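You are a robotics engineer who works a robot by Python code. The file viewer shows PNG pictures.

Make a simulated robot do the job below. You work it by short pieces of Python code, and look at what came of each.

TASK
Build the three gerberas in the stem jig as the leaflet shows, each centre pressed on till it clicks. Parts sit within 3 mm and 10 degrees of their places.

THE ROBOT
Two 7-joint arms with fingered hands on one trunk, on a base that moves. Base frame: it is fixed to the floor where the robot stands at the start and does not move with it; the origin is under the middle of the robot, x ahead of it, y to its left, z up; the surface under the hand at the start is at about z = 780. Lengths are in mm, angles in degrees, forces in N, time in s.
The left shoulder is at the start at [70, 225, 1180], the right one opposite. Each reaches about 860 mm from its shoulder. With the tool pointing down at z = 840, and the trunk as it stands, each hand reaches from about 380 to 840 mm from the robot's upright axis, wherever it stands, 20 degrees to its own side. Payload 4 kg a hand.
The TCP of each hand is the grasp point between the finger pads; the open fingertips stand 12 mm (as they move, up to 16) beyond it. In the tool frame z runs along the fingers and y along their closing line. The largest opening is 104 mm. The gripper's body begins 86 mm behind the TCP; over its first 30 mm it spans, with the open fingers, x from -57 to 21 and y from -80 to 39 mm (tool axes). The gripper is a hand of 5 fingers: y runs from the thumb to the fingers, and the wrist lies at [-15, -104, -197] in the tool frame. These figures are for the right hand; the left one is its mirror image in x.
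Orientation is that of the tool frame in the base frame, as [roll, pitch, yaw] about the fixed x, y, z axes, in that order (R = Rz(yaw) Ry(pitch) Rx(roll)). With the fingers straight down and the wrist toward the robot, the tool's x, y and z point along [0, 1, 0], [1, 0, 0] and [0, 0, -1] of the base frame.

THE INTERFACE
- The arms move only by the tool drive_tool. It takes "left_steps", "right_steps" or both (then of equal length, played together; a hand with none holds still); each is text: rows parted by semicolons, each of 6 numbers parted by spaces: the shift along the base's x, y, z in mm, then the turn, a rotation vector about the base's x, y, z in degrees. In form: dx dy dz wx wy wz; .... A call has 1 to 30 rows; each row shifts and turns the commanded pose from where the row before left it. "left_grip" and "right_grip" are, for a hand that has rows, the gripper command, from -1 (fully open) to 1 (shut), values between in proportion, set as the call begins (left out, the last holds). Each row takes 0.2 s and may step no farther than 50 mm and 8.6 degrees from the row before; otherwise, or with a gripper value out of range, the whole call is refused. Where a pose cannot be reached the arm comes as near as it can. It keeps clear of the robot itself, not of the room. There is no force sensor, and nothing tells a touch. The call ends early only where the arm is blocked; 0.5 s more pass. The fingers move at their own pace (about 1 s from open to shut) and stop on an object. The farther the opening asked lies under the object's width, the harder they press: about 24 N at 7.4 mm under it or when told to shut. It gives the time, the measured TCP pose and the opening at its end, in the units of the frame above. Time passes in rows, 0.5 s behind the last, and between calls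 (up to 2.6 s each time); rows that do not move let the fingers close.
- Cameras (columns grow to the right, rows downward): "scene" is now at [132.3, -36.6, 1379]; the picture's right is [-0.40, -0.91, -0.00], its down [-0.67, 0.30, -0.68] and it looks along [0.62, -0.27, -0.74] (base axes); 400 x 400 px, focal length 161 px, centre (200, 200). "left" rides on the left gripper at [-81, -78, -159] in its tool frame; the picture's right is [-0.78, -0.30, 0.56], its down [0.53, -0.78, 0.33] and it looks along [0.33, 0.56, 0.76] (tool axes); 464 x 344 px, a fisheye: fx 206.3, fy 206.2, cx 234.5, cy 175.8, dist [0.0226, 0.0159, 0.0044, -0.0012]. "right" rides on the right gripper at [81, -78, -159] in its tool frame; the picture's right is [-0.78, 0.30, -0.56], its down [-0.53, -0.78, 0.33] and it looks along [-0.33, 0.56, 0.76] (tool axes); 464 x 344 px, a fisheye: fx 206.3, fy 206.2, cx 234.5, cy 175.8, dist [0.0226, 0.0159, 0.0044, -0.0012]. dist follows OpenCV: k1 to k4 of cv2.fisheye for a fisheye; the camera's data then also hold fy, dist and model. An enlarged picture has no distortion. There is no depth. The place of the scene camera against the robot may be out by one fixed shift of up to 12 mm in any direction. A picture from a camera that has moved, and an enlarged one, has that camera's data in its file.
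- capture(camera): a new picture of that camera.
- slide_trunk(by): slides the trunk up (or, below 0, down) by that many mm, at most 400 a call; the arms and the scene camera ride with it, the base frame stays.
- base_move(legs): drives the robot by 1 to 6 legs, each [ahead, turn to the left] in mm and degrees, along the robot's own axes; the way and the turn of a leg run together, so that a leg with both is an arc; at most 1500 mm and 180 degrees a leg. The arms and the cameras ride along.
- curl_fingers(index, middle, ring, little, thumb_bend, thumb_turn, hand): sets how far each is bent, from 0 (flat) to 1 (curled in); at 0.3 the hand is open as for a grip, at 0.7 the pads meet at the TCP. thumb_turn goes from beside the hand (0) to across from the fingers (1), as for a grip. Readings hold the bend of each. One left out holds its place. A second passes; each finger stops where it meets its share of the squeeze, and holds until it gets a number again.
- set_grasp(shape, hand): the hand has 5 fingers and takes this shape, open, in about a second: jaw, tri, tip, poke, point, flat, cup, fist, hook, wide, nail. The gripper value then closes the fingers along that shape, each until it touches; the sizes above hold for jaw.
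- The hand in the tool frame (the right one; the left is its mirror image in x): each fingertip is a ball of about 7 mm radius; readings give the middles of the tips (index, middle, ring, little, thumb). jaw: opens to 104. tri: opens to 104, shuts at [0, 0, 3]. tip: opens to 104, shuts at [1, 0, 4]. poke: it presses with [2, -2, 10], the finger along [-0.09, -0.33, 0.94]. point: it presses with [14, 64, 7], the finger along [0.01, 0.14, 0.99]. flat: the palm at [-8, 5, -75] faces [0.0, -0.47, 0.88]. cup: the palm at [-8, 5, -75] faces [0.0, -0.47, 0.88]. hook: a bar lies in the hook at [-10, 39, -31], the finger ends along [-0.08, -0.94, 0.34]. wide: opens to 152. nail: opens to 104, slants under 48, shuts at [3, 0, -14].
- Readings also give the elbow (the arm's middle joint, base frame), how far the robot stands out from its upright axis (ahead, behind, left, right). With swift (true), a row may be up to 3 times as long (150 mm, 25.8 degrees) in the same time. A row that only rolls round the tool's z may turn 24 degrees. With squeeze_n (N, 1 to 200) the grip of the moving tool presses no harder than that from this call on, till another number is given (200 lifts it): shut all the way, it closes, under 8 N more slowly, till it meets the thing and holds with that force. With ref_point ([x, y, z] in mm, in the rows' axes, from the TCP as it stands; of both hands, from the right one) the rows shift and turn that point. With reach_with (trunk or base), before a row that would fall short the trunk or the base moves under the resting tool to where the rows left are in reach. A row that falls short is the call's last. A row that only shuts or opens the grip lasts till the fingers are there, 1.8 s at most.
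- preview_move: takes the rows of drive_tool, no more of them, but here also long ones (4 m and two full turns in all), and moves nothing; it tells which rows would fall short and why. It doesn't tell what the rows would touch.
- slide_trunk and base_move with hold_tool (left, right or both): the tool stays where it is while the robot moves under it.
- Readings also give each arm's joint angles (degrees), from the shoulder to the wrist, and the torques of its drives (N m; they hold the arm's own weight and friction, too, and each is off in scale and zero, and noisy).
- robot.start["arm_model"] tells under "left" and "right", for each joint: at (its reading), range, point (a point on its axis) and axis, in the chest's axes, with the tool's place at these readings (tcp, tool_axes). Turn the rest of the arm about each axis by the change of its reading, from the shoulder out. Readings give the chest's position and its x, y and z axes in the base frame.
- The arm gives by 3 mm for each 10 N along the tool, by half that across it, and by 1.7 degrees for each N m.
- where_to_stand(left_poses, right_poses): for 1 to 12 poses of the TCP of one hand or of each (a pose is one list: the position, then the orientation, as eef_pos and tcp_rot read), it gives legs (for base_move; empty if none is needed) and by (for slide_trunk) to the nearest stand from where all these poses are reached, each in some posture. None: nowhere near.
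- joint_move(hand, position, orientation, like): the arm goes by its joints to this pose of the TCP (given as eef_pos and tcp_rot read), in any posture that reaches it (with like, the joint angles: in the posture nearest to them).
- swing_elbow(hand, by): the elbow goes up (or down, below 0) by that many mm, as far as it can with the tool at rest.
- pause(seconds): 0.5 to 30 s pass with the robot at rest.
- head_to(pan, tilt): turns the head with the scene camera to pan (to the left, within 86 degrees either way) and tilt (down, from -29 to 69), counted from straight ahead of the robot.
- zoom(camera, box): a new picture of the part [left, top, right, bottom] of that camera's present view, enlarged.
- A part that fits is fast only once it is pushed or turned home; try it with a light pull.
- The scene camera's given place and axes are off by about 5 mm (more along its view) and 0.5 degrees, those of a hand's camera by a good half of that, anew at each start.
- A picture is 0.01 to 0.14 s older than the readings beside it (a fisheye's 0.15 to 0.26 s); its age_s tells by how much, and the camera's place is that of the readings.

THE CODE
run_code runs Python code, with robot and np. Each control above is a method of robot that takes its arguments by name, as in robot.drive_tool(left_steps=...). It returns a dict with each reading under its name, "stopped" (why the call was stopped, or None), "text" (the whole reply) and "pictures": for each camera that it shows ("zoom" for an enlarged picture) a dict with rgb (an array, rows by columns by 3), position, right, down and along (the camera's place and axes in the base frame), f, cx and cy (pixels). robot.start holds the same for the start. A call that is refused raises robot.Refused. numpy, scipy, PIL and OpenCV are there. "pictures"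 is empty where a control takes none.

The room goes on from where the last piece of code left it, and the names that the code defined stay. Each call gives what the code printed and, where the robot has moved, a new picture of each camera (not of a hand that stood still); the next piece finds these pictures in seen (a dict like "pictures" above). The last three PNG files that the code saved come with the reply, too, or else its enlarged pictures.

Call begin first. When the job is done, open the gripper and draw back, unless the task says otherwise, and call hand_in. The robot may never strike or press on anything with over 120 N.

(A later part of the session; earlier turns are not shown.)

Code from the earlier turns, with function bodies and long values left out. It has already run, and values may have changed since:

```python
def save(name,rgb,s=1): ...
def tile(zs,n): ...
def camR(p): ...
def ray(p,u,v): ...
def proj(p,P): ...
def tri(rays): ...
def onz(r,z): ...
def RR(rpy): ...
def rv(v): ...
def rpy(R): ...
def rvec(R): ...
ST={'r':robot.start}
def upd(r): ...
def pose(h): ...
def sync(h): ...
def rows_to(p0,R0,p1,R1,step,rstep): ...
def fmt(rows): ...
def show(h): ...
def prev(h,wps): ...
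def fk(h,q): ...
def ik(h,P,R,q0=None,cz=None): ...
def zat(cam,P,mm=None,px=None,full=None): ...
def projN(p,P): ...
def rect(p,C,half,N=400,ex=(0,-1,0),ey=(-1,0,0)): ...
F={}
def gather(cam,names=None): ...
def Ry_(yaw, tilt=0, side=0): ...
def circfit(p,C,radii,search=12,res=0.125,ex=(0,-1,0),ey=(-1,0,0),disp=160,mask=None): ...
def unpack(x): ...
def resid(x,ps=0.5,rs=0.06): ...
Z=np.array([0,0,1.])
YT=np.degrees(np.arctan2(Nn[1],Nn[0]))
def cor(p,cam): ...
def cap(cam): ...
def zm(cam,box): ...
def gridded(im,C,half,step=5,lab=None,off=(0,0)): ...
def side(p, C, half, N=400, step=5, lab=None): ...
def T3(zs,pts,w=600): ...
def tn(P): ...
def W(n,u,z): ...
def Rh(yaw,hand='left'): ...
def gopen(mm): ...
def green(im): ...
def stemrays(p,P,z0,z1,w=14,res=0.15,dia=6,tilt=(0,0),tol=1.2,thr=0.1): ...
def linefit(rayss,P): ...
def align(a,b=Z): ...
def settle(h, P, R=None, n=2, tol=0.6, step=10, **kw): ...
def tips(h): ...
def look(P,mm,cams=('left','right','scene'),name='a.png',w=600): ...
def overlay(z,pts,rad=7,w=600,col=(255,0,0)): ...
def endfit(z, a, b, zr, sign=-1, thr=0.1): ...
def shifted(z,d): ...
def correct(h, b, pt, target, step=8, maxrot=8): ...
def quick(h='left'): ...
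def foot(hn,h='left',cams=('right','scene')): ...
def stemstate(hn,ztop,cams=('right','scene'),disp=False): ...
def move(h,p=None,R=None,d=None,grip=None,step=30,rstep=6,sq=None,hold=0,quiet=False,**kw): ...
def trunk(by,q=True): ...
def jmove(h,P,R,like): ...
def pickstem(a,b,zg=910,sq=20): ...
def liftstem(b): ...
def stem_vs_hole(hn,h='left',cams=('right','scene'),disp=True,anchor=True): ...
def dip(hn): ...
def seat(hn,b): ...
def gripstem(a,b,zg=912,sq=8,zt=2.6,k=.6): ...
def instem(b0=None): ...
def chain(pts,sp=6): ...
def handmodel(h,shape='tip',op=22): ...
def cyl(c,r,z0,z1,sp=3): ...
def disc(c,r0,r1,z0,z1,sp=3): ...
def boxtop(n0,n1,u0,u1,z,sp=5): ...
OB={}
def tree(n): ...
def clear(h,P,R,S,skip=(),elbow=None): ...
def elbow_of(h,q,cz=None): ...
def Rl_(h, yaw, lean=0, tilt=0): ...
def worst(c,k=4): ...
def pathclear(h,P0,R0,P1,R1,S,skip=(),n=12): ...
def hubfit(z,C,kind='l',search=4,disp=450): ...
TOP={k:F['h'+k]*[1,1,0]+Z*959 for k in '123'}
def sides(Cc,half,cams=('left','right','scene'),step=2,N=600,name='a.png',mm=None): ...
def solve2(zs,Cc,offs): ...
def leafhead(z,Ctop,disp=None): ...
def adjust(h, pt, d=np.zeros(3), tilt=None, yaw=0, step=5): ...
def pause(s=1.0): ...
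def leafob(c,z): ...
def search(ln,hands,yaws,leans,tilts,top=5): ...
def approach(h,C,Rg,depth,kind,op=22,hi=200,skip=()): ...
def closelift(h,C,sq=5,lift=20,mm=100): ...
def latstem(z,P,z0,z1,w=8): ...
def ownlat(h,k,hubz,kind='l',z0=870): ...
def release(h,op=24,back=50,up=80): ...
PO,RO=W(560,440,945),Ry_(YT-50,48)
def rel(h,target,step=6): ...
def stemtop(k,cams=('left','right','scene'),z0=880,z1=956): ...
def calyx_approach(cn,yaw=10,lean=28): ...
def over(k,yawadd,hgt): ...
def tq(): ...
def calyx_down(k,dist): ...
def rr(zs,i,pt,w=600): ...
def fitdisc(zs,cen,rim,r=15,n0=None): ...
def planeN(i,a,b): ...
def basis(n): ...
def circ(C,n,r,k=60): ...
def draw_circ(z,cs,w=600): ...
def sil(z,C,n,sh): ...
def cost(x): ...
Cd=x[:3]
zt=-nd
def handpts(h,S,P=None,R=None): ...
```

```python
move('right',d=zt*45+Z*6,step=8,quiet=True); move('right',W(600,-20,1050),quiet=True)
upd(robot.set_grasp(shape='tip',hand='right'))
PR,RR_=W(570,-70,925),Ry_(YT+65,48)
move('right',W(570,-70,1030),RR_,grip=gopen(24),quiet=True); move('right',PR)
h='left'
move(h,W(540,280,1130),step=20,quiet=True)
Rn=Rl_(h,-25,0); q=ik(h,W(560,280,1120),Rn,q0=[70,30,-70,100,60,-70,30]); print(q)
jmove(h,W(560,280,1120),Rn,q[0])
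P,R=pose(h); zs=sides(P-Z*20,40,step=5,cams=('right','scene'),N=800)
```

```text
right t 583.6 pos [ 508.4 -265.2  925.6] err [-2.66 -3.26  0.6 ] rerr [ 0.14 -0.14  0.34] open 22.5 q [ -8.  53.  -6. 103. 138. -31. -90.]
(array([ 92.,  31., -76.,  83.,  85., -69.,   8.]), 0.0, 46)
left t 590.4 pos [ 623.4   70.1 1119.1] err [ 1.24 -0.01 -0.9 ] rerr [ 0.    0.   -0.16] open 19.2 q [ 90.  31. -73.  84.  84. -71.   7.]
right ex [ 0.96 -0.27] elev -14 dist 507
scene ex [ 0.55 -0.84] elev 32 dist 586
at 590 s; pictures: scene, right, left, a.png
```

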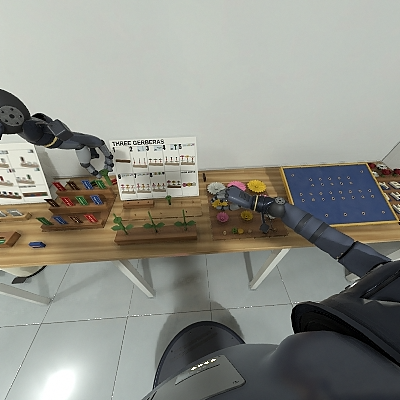

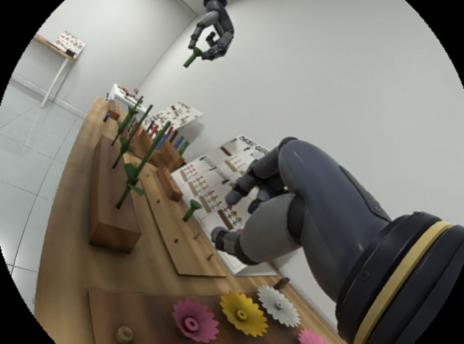

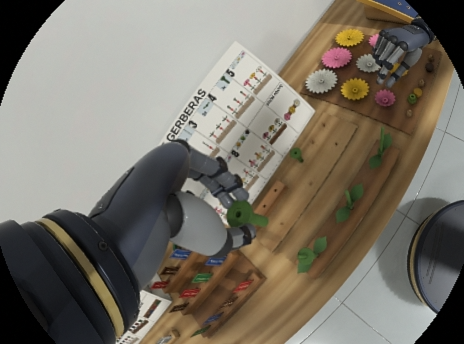

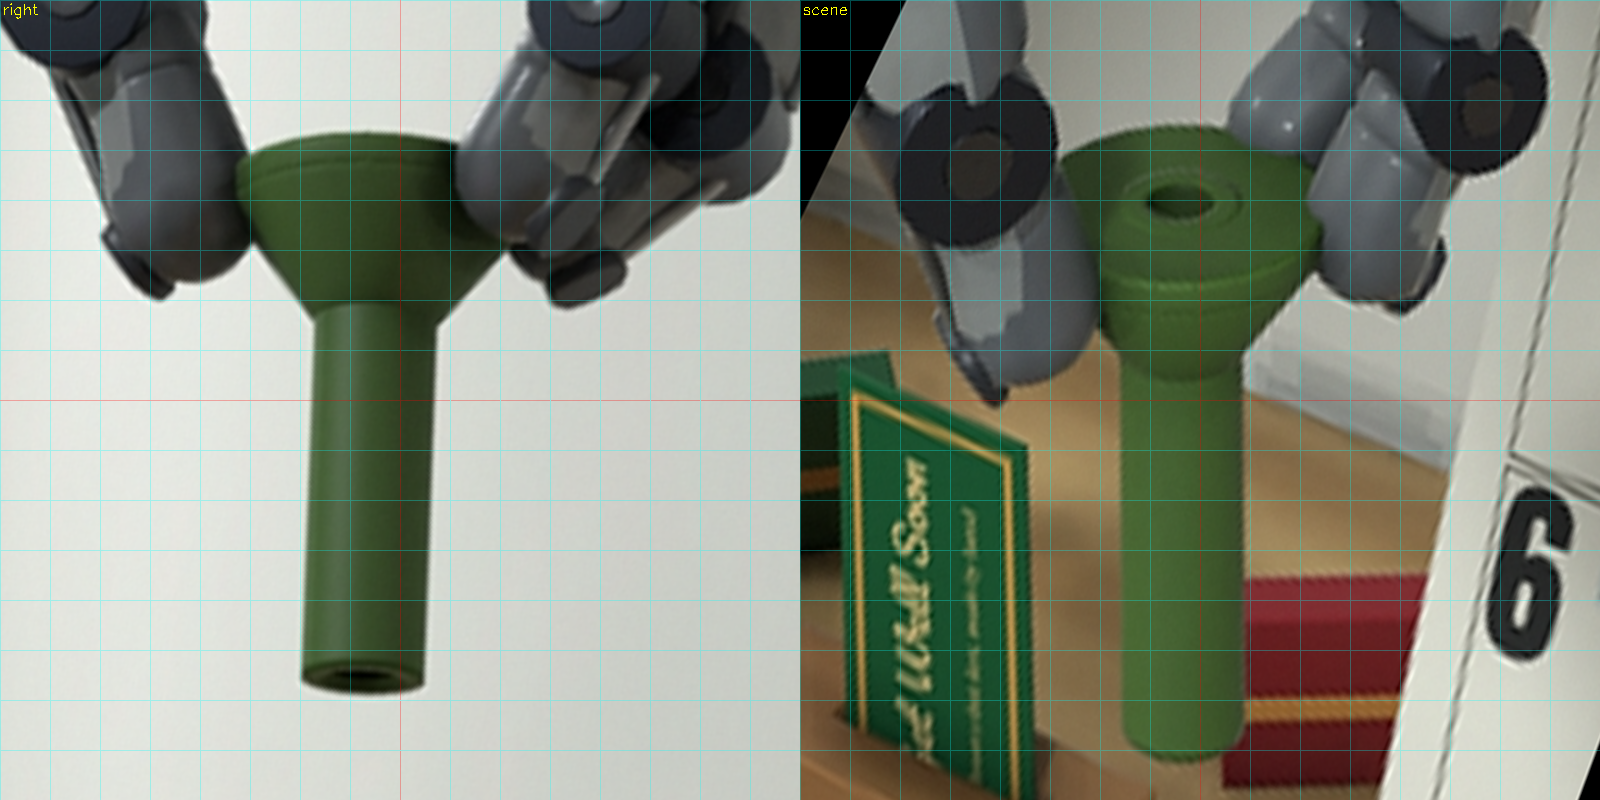

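```python
e=solve2(zs,P,[-3.7,-1.7]); t=solve2(zs,P,[0.036,-0.005]); bot=P+e-Z*48
adjust(h,bot,TOP['2']+Z*16-bot,t,step=20); show(h)
zs=sides(TOP['2']+Z*28,40,step=5,cams=('right','scene'),N=800)
```

```text
left t 593.1 pos [ 555.4  -12.1 1024.7] err [0.7  0.56 0.67] rerr [-0.07  0.19 -0.  ] open 19.2 q [ 82.  27. -80. 101.  63. -65.  30.]
right ex [ 0.97 -0.25] elev -2 dist 386
scene ex [ 0.41 -0.91] elev 46 dist 595
at 593 s; pictures: scene, left, a.png
```

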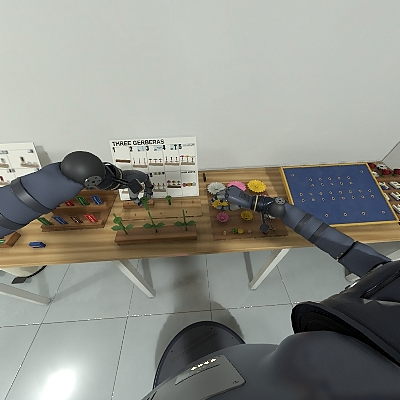

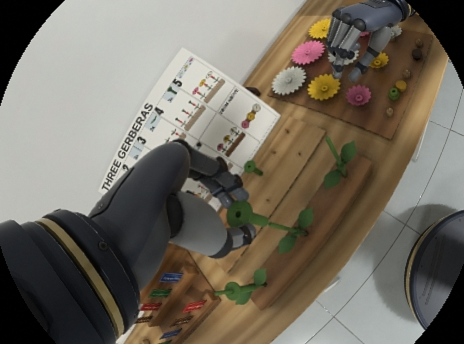

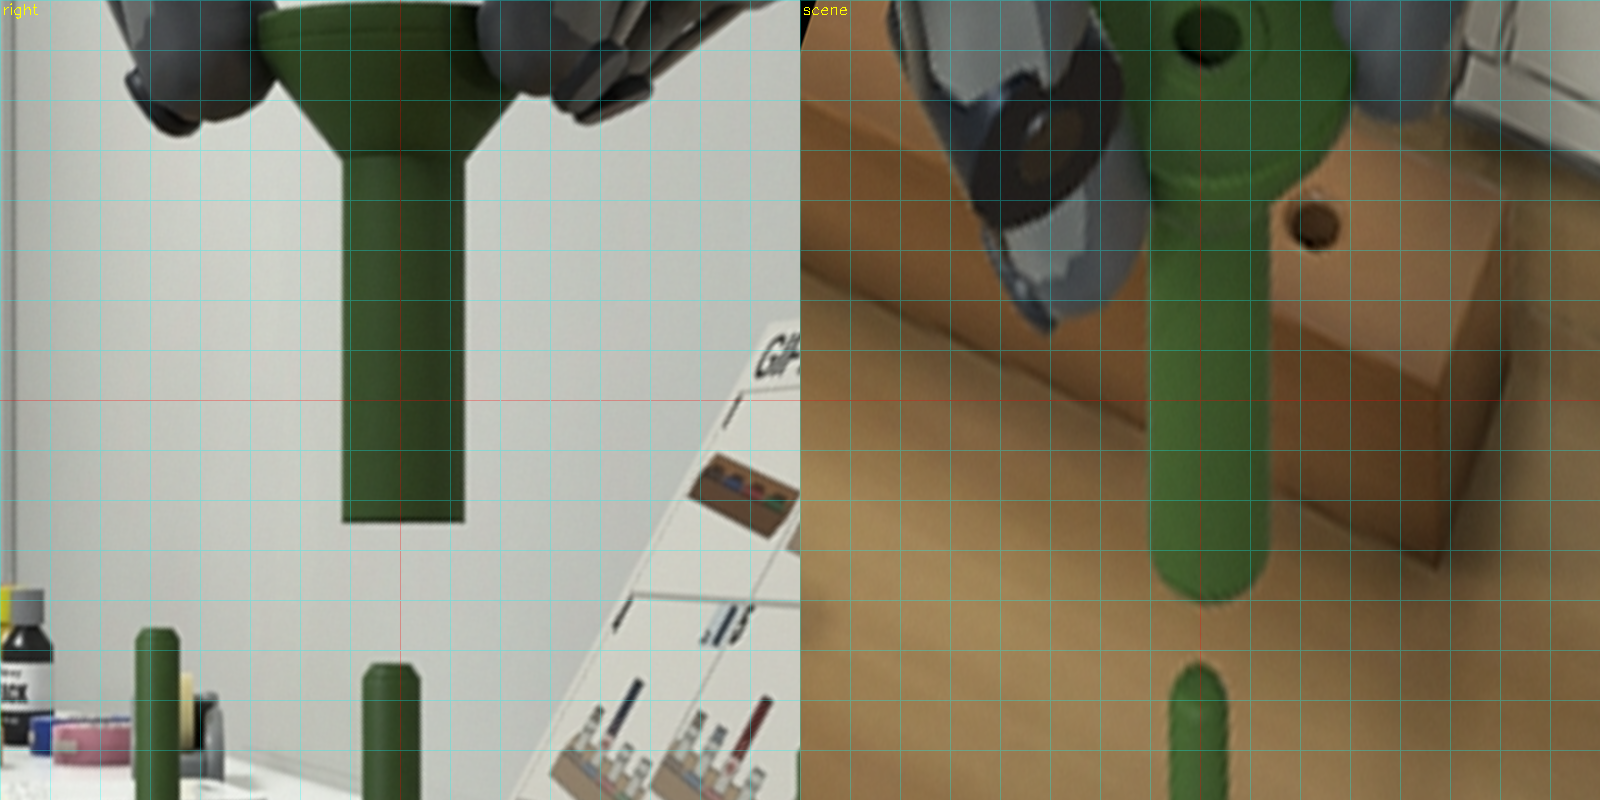

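```python
def latcyl(z,P,z0,z1,dia,w=10,tol=1.0):
    r=stemrays(z,P,z0,z1,w=w,tol=tol,dia=dia)
    d=P-z['position']; d[2]=0; d/=np.linalg.norm(d)
    ex=np.array([d[1],-d[0],0]); Q=np.array([o+dd*((P-o)@d)/(dd@d) for o,dd in r]); x=(Q-P)@ex; zz=Q[:,2]-P[2]
    k=np.polyfit(zz,x,1); return k,len(r),float(np.median(x))
def tube_off(k,cams,gap):
    zs=[zat(c,TOP[k]+Z*8,mm=80) for c in cams]; o=[];t=[]
    for z in zs:
        kt,n1,m1=latcyl(z,TOP[k],959+gap+2,959+gap+24,12.3); ks,n2,m2=latcyl(z,TOP[k],930,952,6)
        o.append(np.polyval(kt,gap)-m2); t.append(kt[0]); print(z['cam'],'off %.2f tilt %.3f'%(o[-1],t[-1]),n1,n2)
    return solve2(zs,TOP[k],o),solve2(zs,TOP[k],t)
e=solve2(zs,TOP['2'],[1.2,1.1]); adjust(h,TOP['2'],-e-Z*11)
e,t=tube_off('2',('right','scene'),4)
if np.linalg.norm(e)>0.5: adjust(h,TOP['2'],-e); e,t=tube_off('2',('right','scene'),4)
assert np.linalg.norm(e)<1
tq(); move(h,d=-Z*10,step=2.5,quiet=True); tq(); move(h,d=-Z*15,step=4,quiet=True); pause(0.5); tq()
zs=sides(TOP['2']+Z*0,33.33,step=5,cams=('right','scene'),N=800)
```

```text
right off 0.60 tilt -0.000 44 44
scene off -0.12 tilt -0.007 44 44
right off -0.25 tilt 0.001 44 44
scene off -0.58 tilt -0.003 44 44
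[15.74 -1.76  7.92 -0.11 -0.37  0.71 -0.06] [ 524.05  179.47 1012.6 ]
[15.73 -2.25  8.05 -0.09 -0.44  0.85 -0.05] [ 524.32  178.72 1002.6 ]
[15.76 -1.57  7.86  0.23 -0.37  0.72 -0.04] [523.56 179.93 987.2 ]
right ex [ 0.97 -0.25] elev 2 dist 386
scene ex [ 0.41 -0.91] elev 48 dist 614
at 599 s; pictures: scene, left, a.png
```

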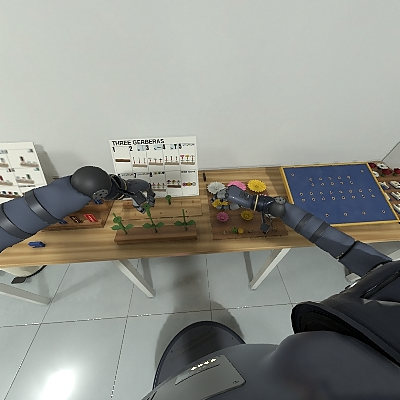

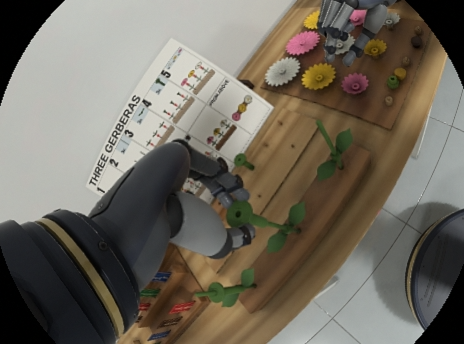

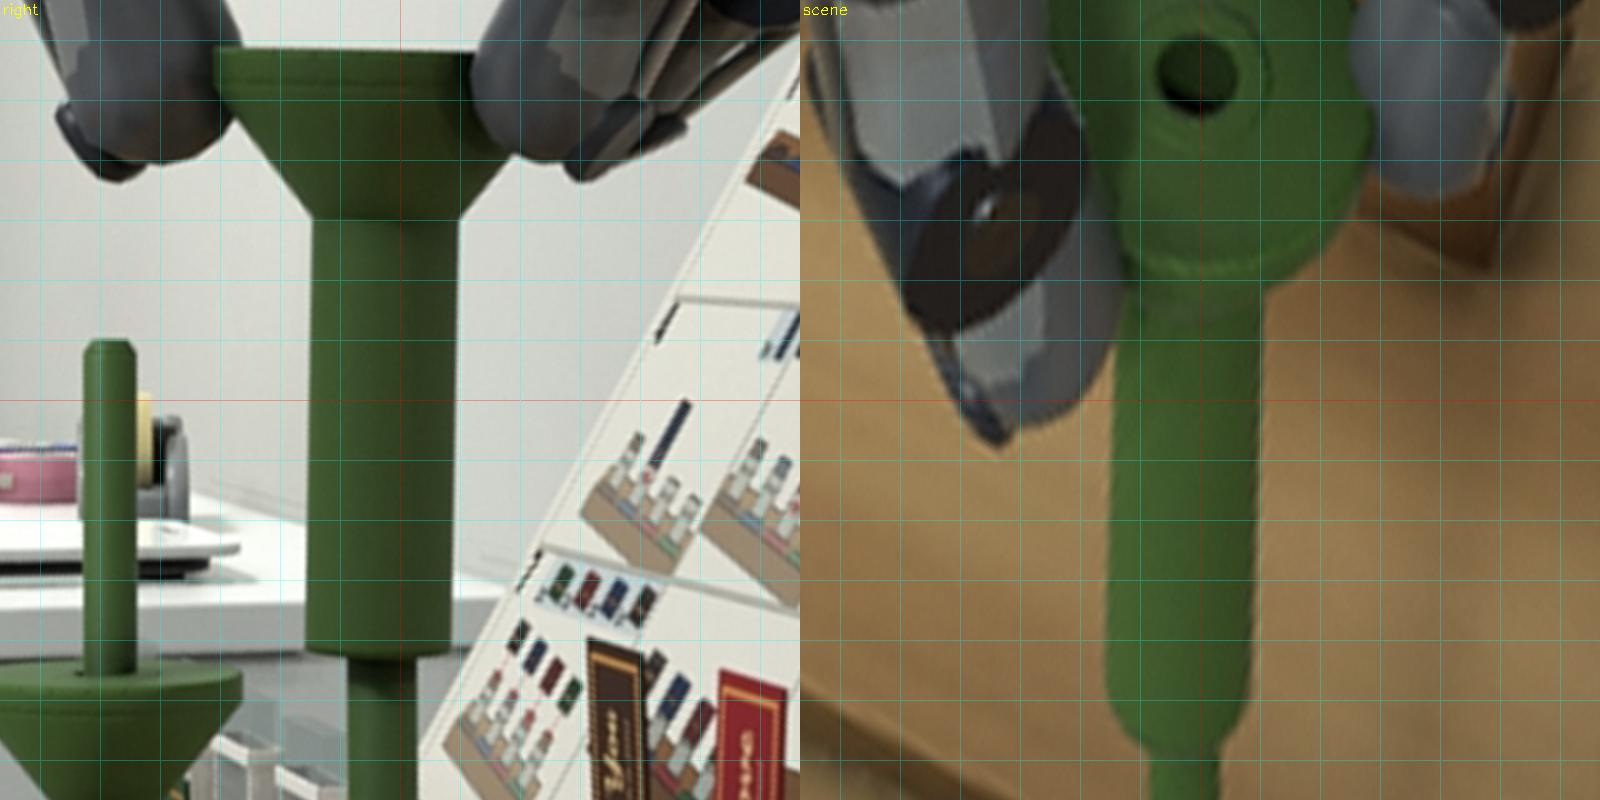

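```python
def rim_down(k,dist,op=42):
    P,R=pose(h); print(worst(clear(h,P-Z*dist,R,handmodel(h,'tri',op),(),np.array(ST['r'][h+'_elbow'])-Z*30)))
    move(h,d=-Z*(dist-8),step=7,quiet=True); tq(); move(h,d=-Z*7.5,step=3,quiet=True); pause(0.5); tq()
    oc='left' if h=='right' else 'right'
    sides(F['h'+k]*[1,1,0]+Z*895,40,step=5,cams=(oc,'scene'),N=600,name='b.png')
    move(h,grip=gopen(op),hold=3,quiet=True); pause(0.5)
    move(h,d=Z*50,step=10,quiet=True); move(h,d=Z*60,quiet=True); pause(0.5)
    sides(F['h'+k]*[1,1,0]+Z*910,60,step=5,cams=(oc,'scene'),N=720)
move(h,d=W(0.5,0,0),quiet=True)
rim_down('2',64); OB['cal2']=disc(F['h2'],1,15,924,924)
```

```text
[('stem2', 11.1), ('leaf2', 42.7), ('leaf3', 67.8), ('leaf1', 77.4)]
[15.25 -1.52  7.93  1.05 -0.45  0.75 -0.03] [524.4  179.39 931.2 ]
[15.96 -1.07  8.11  0.86 -0.36  0.72 -0.07] [524.21 180.49 923.8 ]
right ex [ 0.97 -0.25] elev 12 dist 395
scene ex [ 0.41 -0.91] elev 51 dist 662
right ex [ 0.97 -0.25] elev 10 dist 392
scene ex [ 0.41 -0.91] elev 50 dist 651
at 607 s; pictures: scene, left, b.png, a.png
```

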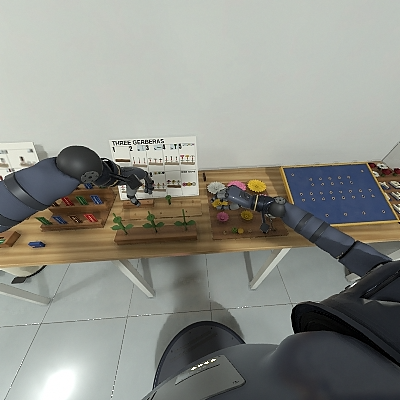

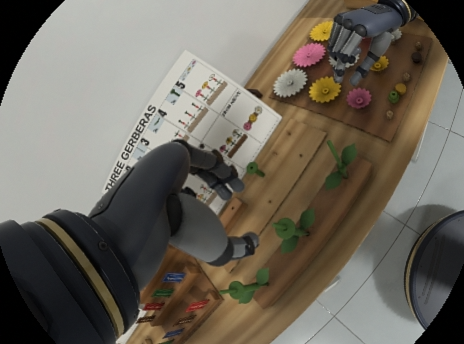

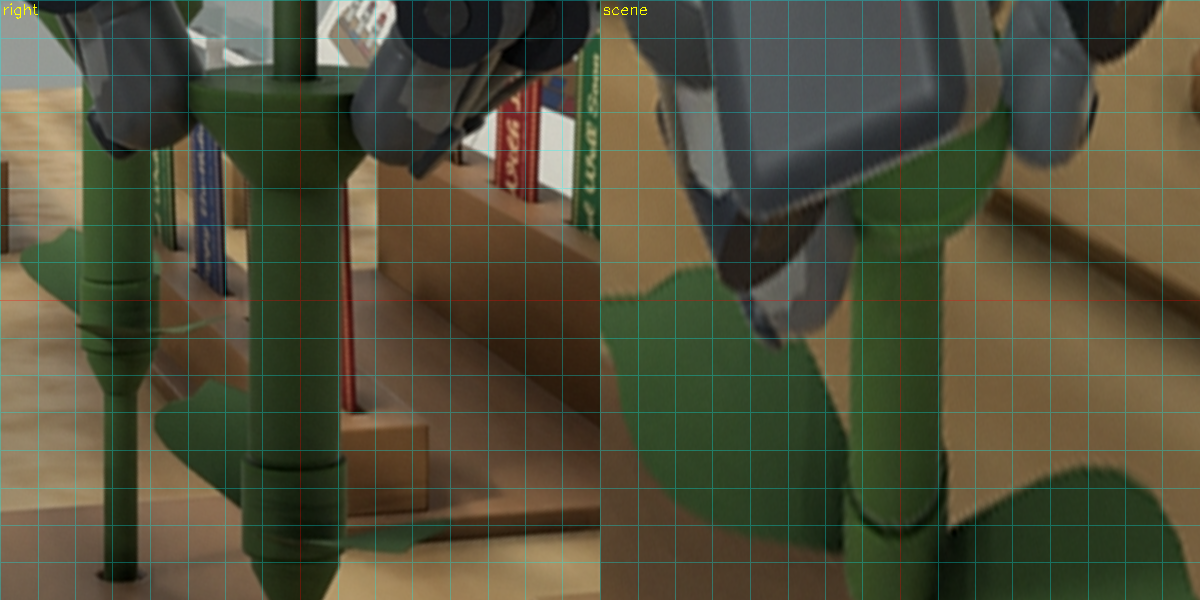

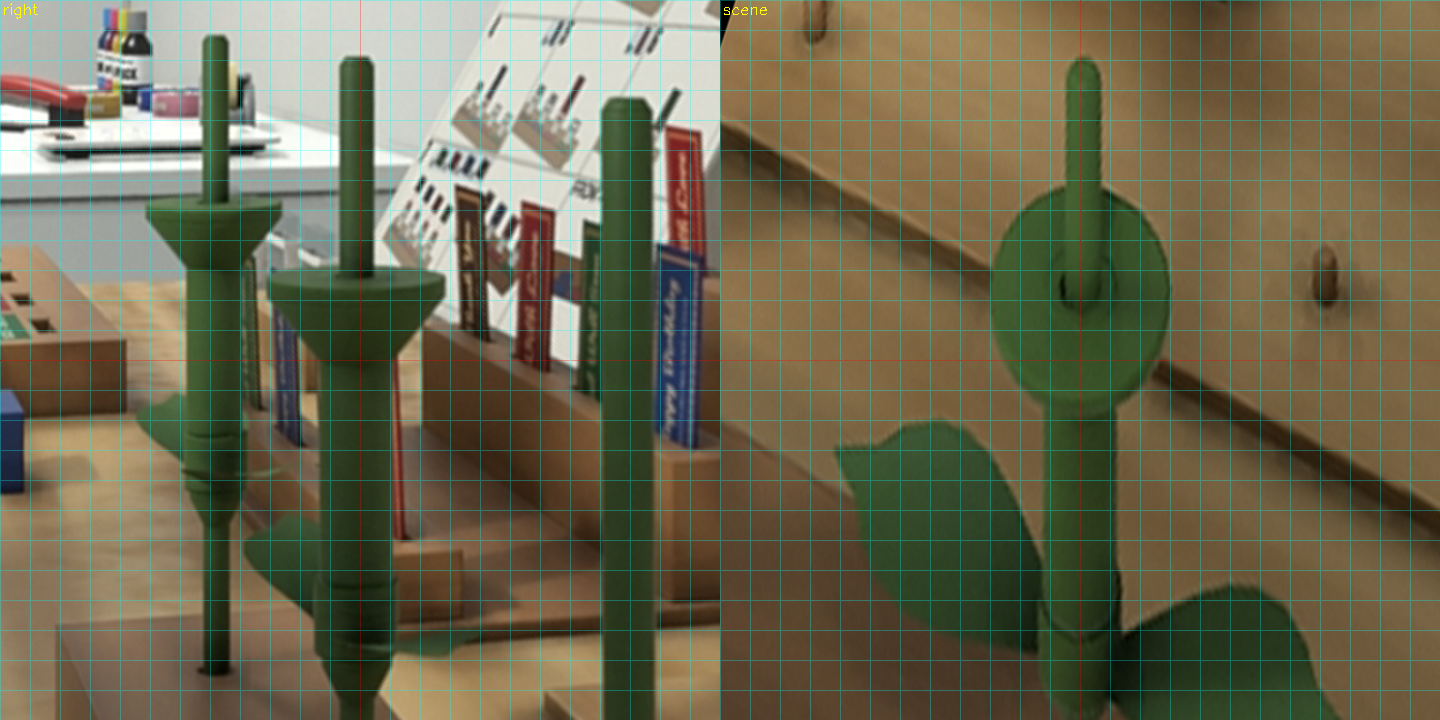

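```python
S_=handmodel(h,'tri',42)
for yaw in (10,0,-10,-20):
    R=Rl_(h,yaw,0); P=F['c1']-Z*2.3-R[:,2]*3.5; q=ik(h,P,R); print(yaw,q,worst(clear(h,P,R,S_,(),elbow_of(h,q[0]))))
```

```text
10 (array([ 71., -23., -90.,  10.,  58., -41.,  36.]), 7.5, 0) [('c1', 5.7), ('leaflet', 37.6), ('table', 41.5), ('stem2', 58.2)]
0 (array([ 70., -23., -69.,   7.,  49., -39.,  17.]), 6.0, 0) [('c1', 5.6), ('leaflet', 38.5), ('table', 41.5), ('stem2', 55.4)]
-10 (array([ 71., -21., -76.,   7.,  68., -37.,  -1.]), 7.7, 2) [('c1', 5.6), ('leaflet', 37.5), ('table', 41.5), ('stem2', 55.0)]
-20 (array([ 71., -20., -76.,   7.,  79., -38., -19.]), 12.5, 3) [('c1', 5.6), ('leaflet', 37.4), ('table', 41.5), ('peg2', 54.0)]
at 607 s; pictures: none, as the robot has not moved
```

```python
move('right',d=Z*70,quiet=True); move(h,W(620,170,1090),Rl_(h,-5,0),quiet=True); trunk(-70)
Rg=Rl_(h,-5,0); Pg=F['c1']-Z*2.3-Rg[:,2]*3.5+Rg[:,1]*0.8; print(ik(h,Pg,Rg))
move(h,Pg+Z*170,quiet=True); move(h,Pg+Z*70); print(worst(clear(h,Pg,Rg,S_,(),np.array(ST['r'][h+'_elbow'])-Z*35)))
pause(0.5); rel(h,Pg+Z*14,step=12)
z=zat(h,F['c1'],mm=60); H,sc,d=hubfit(z,F['c1'],'c'); print('seen',tn(H-F['c1']),sc)
Pg=Pg+(H-F['c1'])*0.8; rel(h,Pg,step=4)
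zs=sides(F['c1']-Z*5,30,step=5,cams=('right','scene'),N=600); look(F['c1'],80,name='b.png')
z=zat(h,F['c1'],mm=60); H,sc,d=hubfit(z,F['c1'],'c'); P,R=pose(h); print(R.T@(H-P))
```

```text
(array([ 76., -14., -79.,  25.,  59., -48.,  19.]), 0.0, 9)
left t 614.3 pos [ 715. -113.  908.] err [-0.59 -0.55  0.19] rerr [-0.05  0.13  0.04] open 42.8 q [ 83. -11. -82.  33.  65. -54.  23.]
[('c1', 4.8), ('leaflet', 37.3), ('table', 41.5), ('stem2', 46.4)]
left miss [ 0.15 -0.95 -1.91]
seen [-0.81 -1.42  0.  ] 0.2846337854862213
left miss [-0.06 -0.67  1.09]
right ex [ 0.77 -0.64] elev 18 dist 459
scene ex [ 0.23 -0.97] elev 42 dist 774
[ 2.43 -0.57  2.28]
at 618 s; pictures: scene, left, a.png, b.png
```

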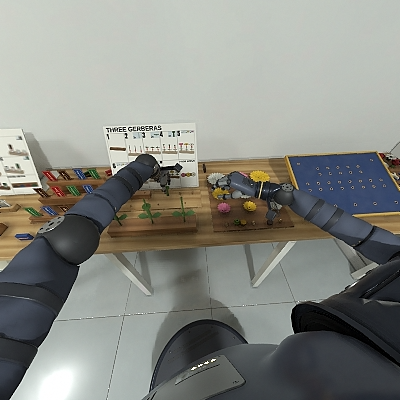

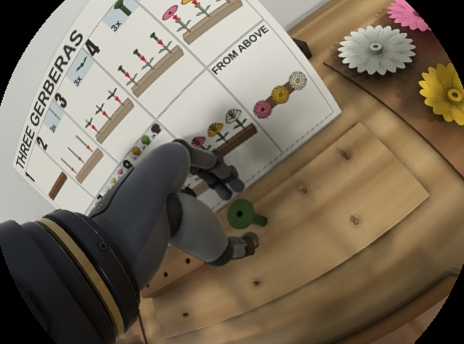

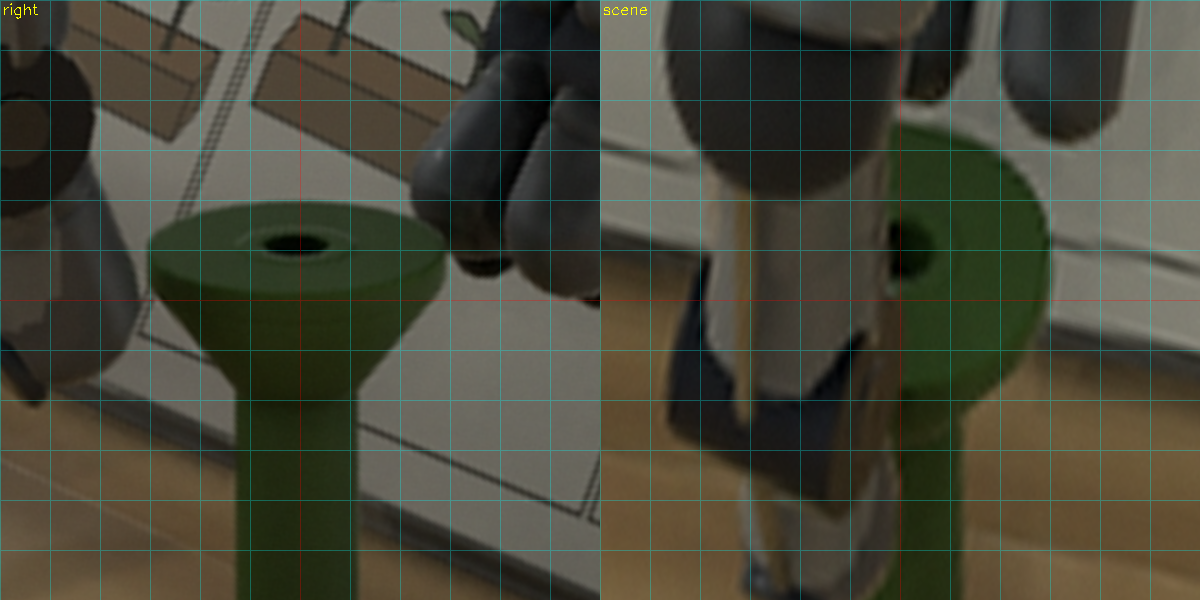

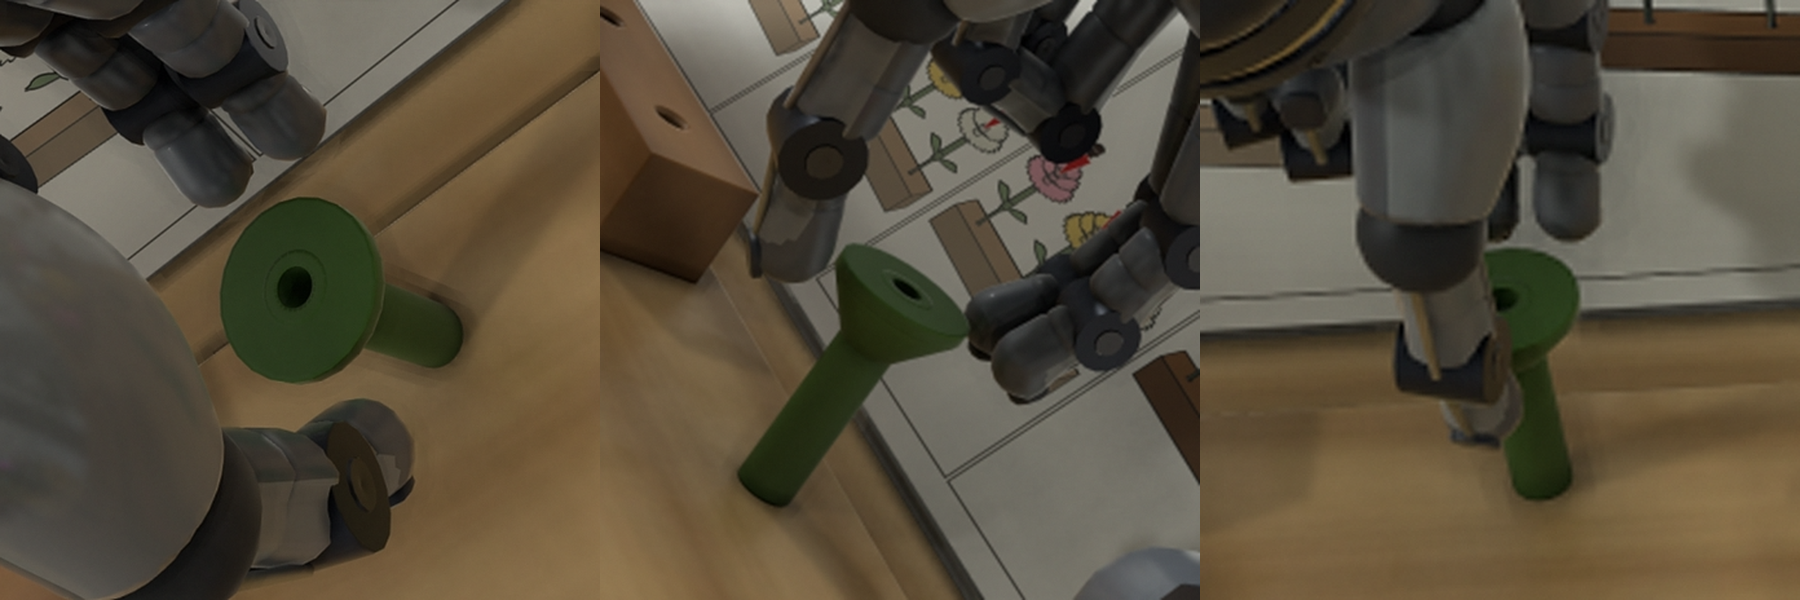

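```python
move(h,d=R@np.array([2.0,0.2,1.2]),quiet=True); pause(0.6)
z=zat(h,F['c1'],mm=60); H,sc,d=hubfit(z,F['c1'],'c'); P,R=pose(h); print(R.T@(H-P))
zs=closelift(h,H,sq=4,lift=30); assert ST['r'][h+'_opening']>15
move(h,d=Z*20,step=6,quiet=True); move(h,d=Z*150,step=20,quiet=True); OB.pop('c1')
trunk(70); move('right',W(580,-130,925),quiet=True)
over('3',-25,50+12)
zs=sides(TOP['3']+Z*28,40,step=5,cams=('right','scene'),N=800)
e,t=tube_off('3',('right','scene'),14)
```

```text
[-3.08 -0.53  0.39]
[ -8.4  17.3   4.5   8.   14.7   3.6   0.5 -21.7   2.7] 22.7
[ -8.4  17.3   4.5   8.   14.7   3.6   0.5 -21.7   2.7] 22.8
left miss [-1.22  0.99 -0.49]
left t 636.9 pos [ 511.2 -127.4 1021.6] err [-0.29 -1.43 -0.21] rerr [-0.05  0.22 -0.06] open 20.1 q [ 88.  11. -88.  94.  66. -61.  38.]
right ex [ 0.96 -0.27] elev -2 dist 319
scene ex [ 0.12 -0.99] elev 48 dist 573
right off -2.00 tilt 0.010 44 44
scene off 1.31 tilt 0.006 44 44
at 637 s; pictures: scene, right, left, b.png, a.png
```

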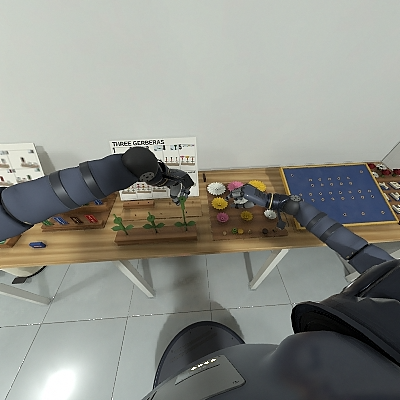

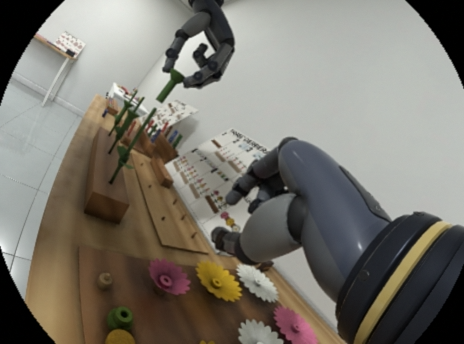

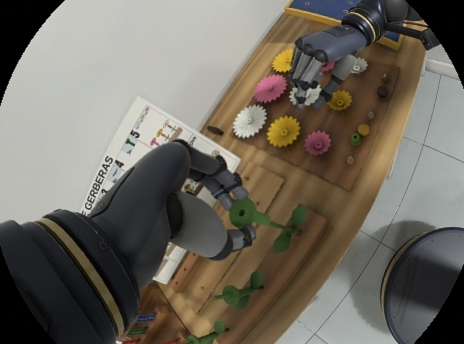

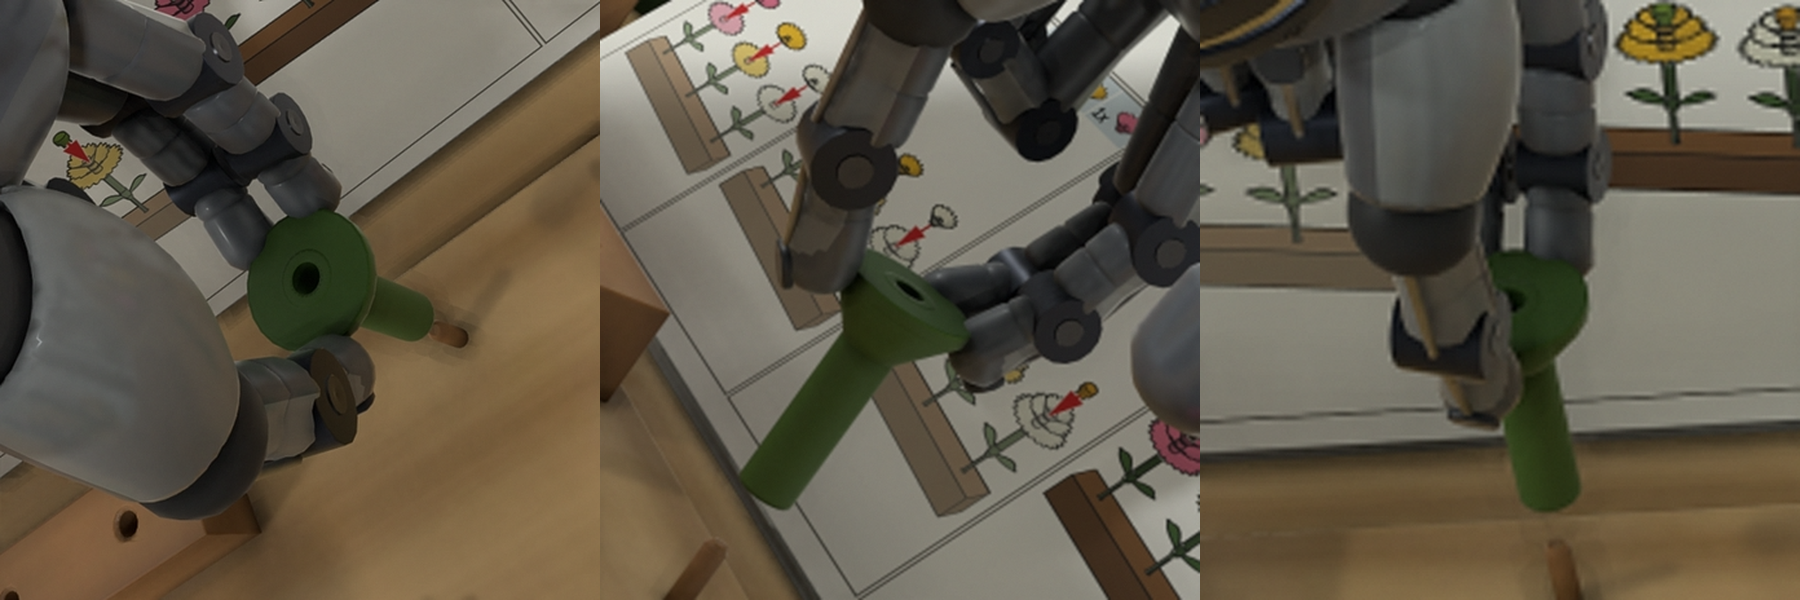

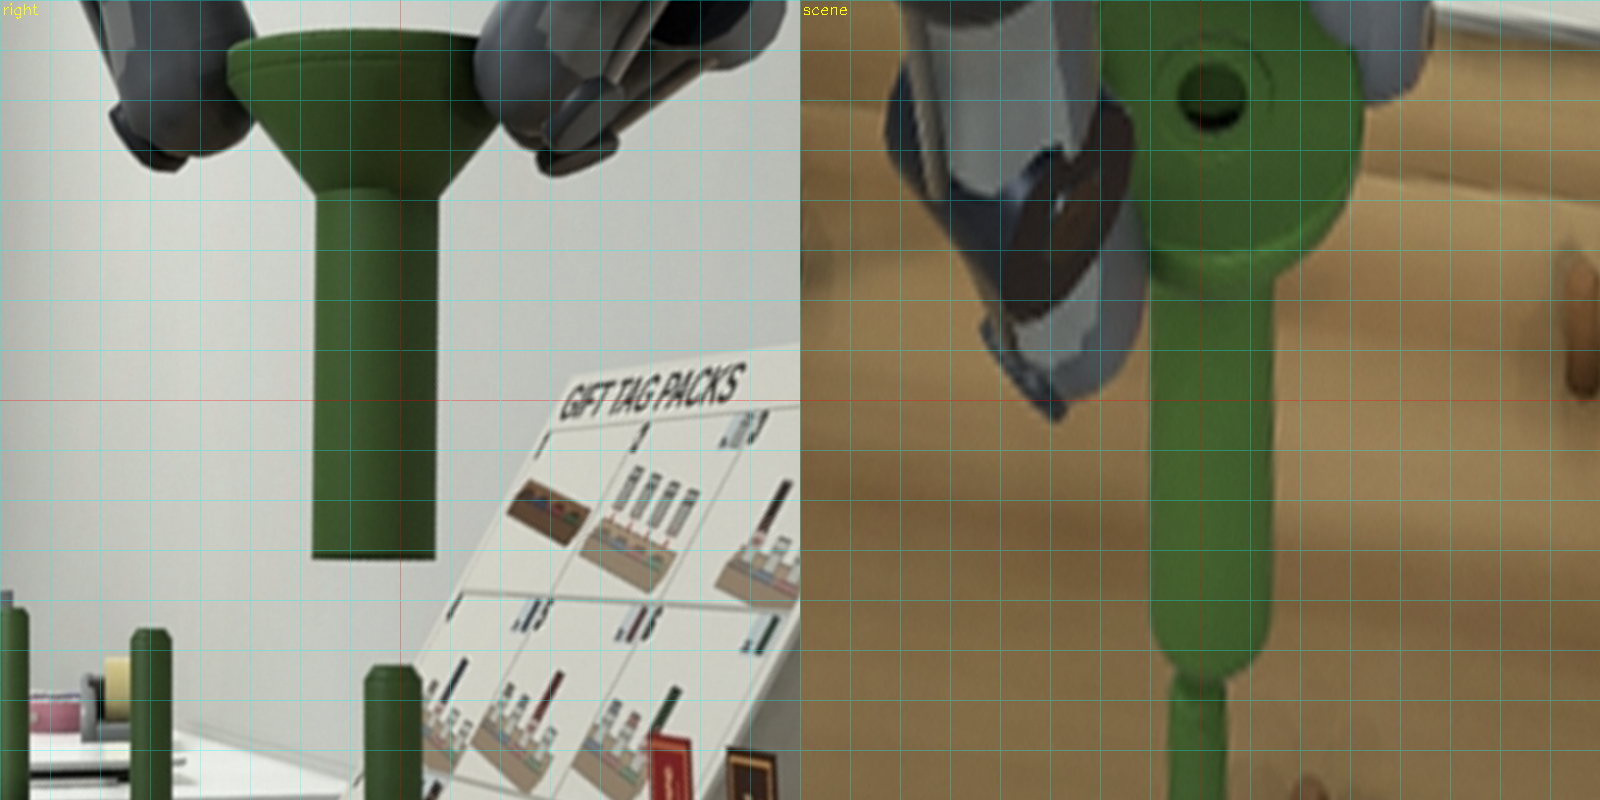

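```python
adjust(h,TOP['3']+Z*12,-e-Z*7,t)
for i in range(4):
    e,t=tube_off('3',('right','scene'),5)
    if np.linalg.norm(e)<0.7: break
    adjust(h,TOP['3'],-e*0.8)
assert np.linalg.norm(e)<1
tq(); move(h,d=-Z*10,step=2.5,quiet=True); tq(); move(h,d=-Z*15,step=4,quiet=True); pause(0.5); tq()
zs=sides(TOP['3']+Z*0,33.33,step=5,cams=('right','scene'),N=800)
```

```text
right off -0.20 tilt 0.002 44 44
scene off -1.41 tilt 0.016 44 44
right off 0.20 tilt 0.005 44 44
scene off -0.12 tilt 0.014 44 44
[16.1  -1.69  7.94 -0.47 -0.37  0.7  -0.06] [ 525.59   57.34 1015.7 ]
[15.75 -2.36  7.96 -0.82 -0.52  0.78 -0.06] [ 526.34   56.44 1004.9 ]
[16.2  -2.36  7.95  0.07 -0.42  0.68 -0.07] [525.22  56.88 990.3 ]
right ex [ 0.96 -0.27] elev 3 dist 319
scene ex [ 0.12 -0.99] elev 50 dist 594
at 643 s; pictures: scene, left, a.png
```

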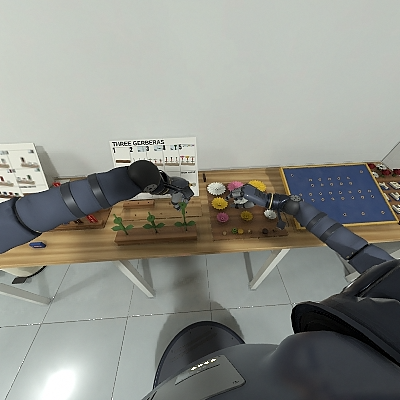

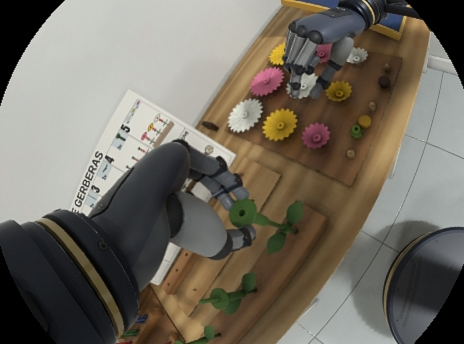

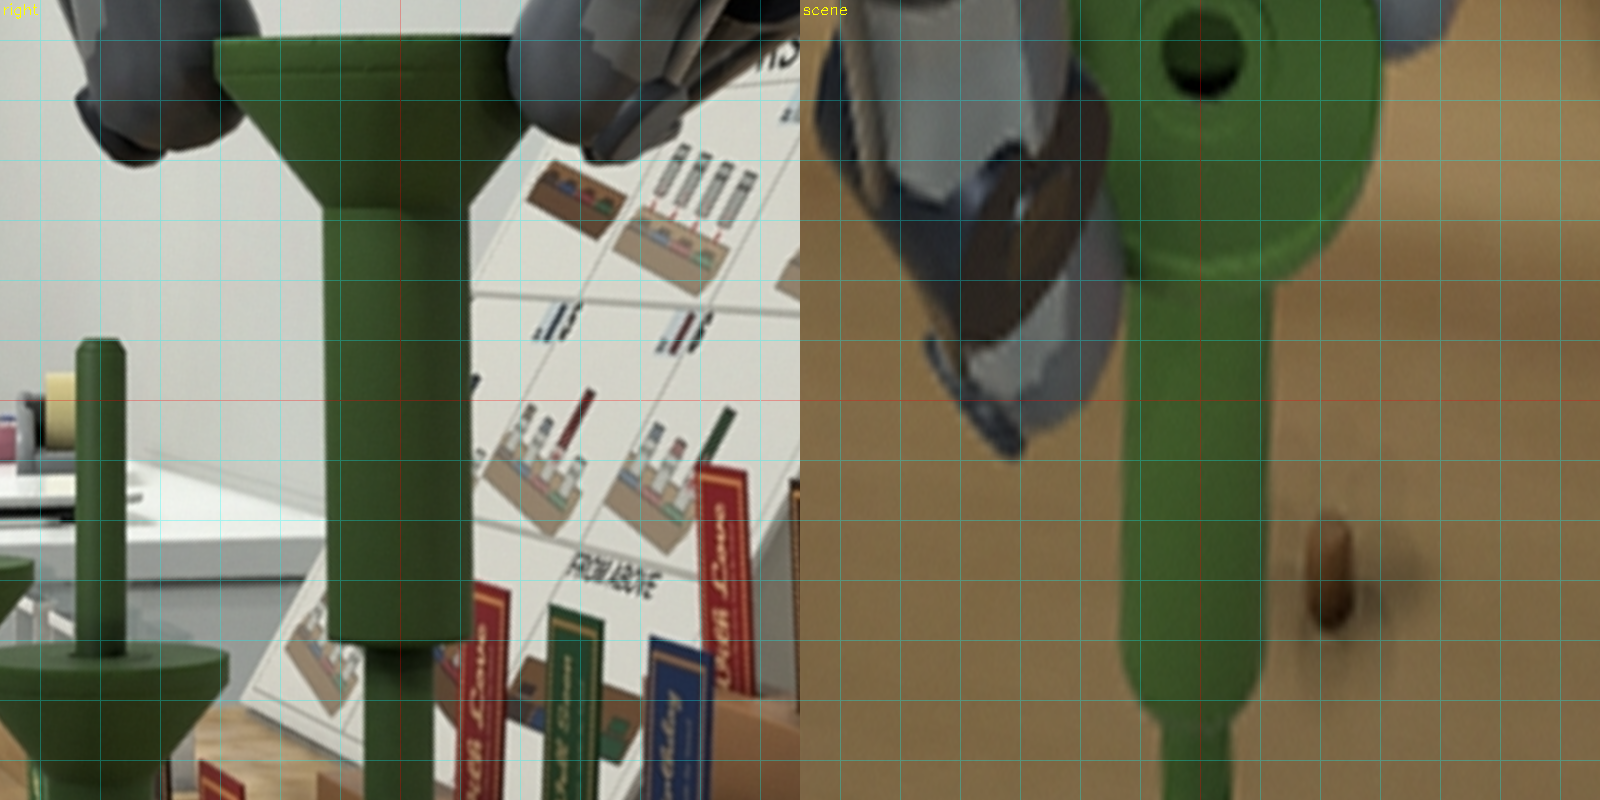

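```python
rim_down('3',65); OB['cal3']=disc(F['h3'],1,15,924,924)
move('left',W(560,440,1060),RO,quiet=True,grip=gopen(24)); move('left',PO); pause(0.8)
for k in '123': TOP[k],_=stemtop(k,z0=928)
ims=[]
for n,half in [('Lw',60),('Lp',60),('My',48),('Sp',36)]:
    z=zat('left',F[n],mm=half*2.4); d=F[n]-z['position']; print(np.degrees(np.arctan2(-d[2],np.hypot(*d[:2]))))
    ims.append(side(z,F[n],half,720,2,n)[0][200:520])
save('c.png',tile(ims,2))
```

```text
[('stem3', 15.6), ('leaf3', 44.6), ('leaf2', 74.5), ('stem2', 77.7)]
[15.58 -3.03  7.84 -0.13 -0.5   0.79 -0.05] [526.71  57.75 931.9 ]
[16.48 -2.37  8.05  0.35 -0.42  0.7  -0.03] [526.7   56.04 925.3 ]
right ex [ 0.96 -0.27] elev 14 dist 329
scene ex [ 0.12 -0.99] elev 54 dist 647
right ex [ 0.96 -0.27] elev 11 dist 326
scene ex [ 0.12 -0.99] elev 53 dist 638
left t 655.6 pos [676.3 217.5 944.4] err [-0.94 -2.83 -0.6 ] rerr [-0.09 -0.03 -0.16] open 23.1 q [  56.   30.  -43.   32.  139.  -76. -100.]
1 top-hole [-1.59 -1.57] tilt% [-0.98  2.98] [(56, -0.1, 0.04), (56, -0.2, 0.09), (42, 0.22, 0.17)]
2 top-hole [-1.54 -1.04] tilt% [-0.53  4.89] [(56, -0.13, 0.08), (56, -0.23, 0.16), (36, 0.26, 0.25)]
3 top-hole [ 2.05 -4.12] tilt% [2.54 4.9 ] [(56, -0.21, 0.15), (56, -0.26, 0.19), (27, 0.44, 0.29)]
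14.009071874280313
12.448116166367255
15.071035848606464
15.761979052017155
at 656 s; pictures: scene, left, b.png, a.png, c.png
```

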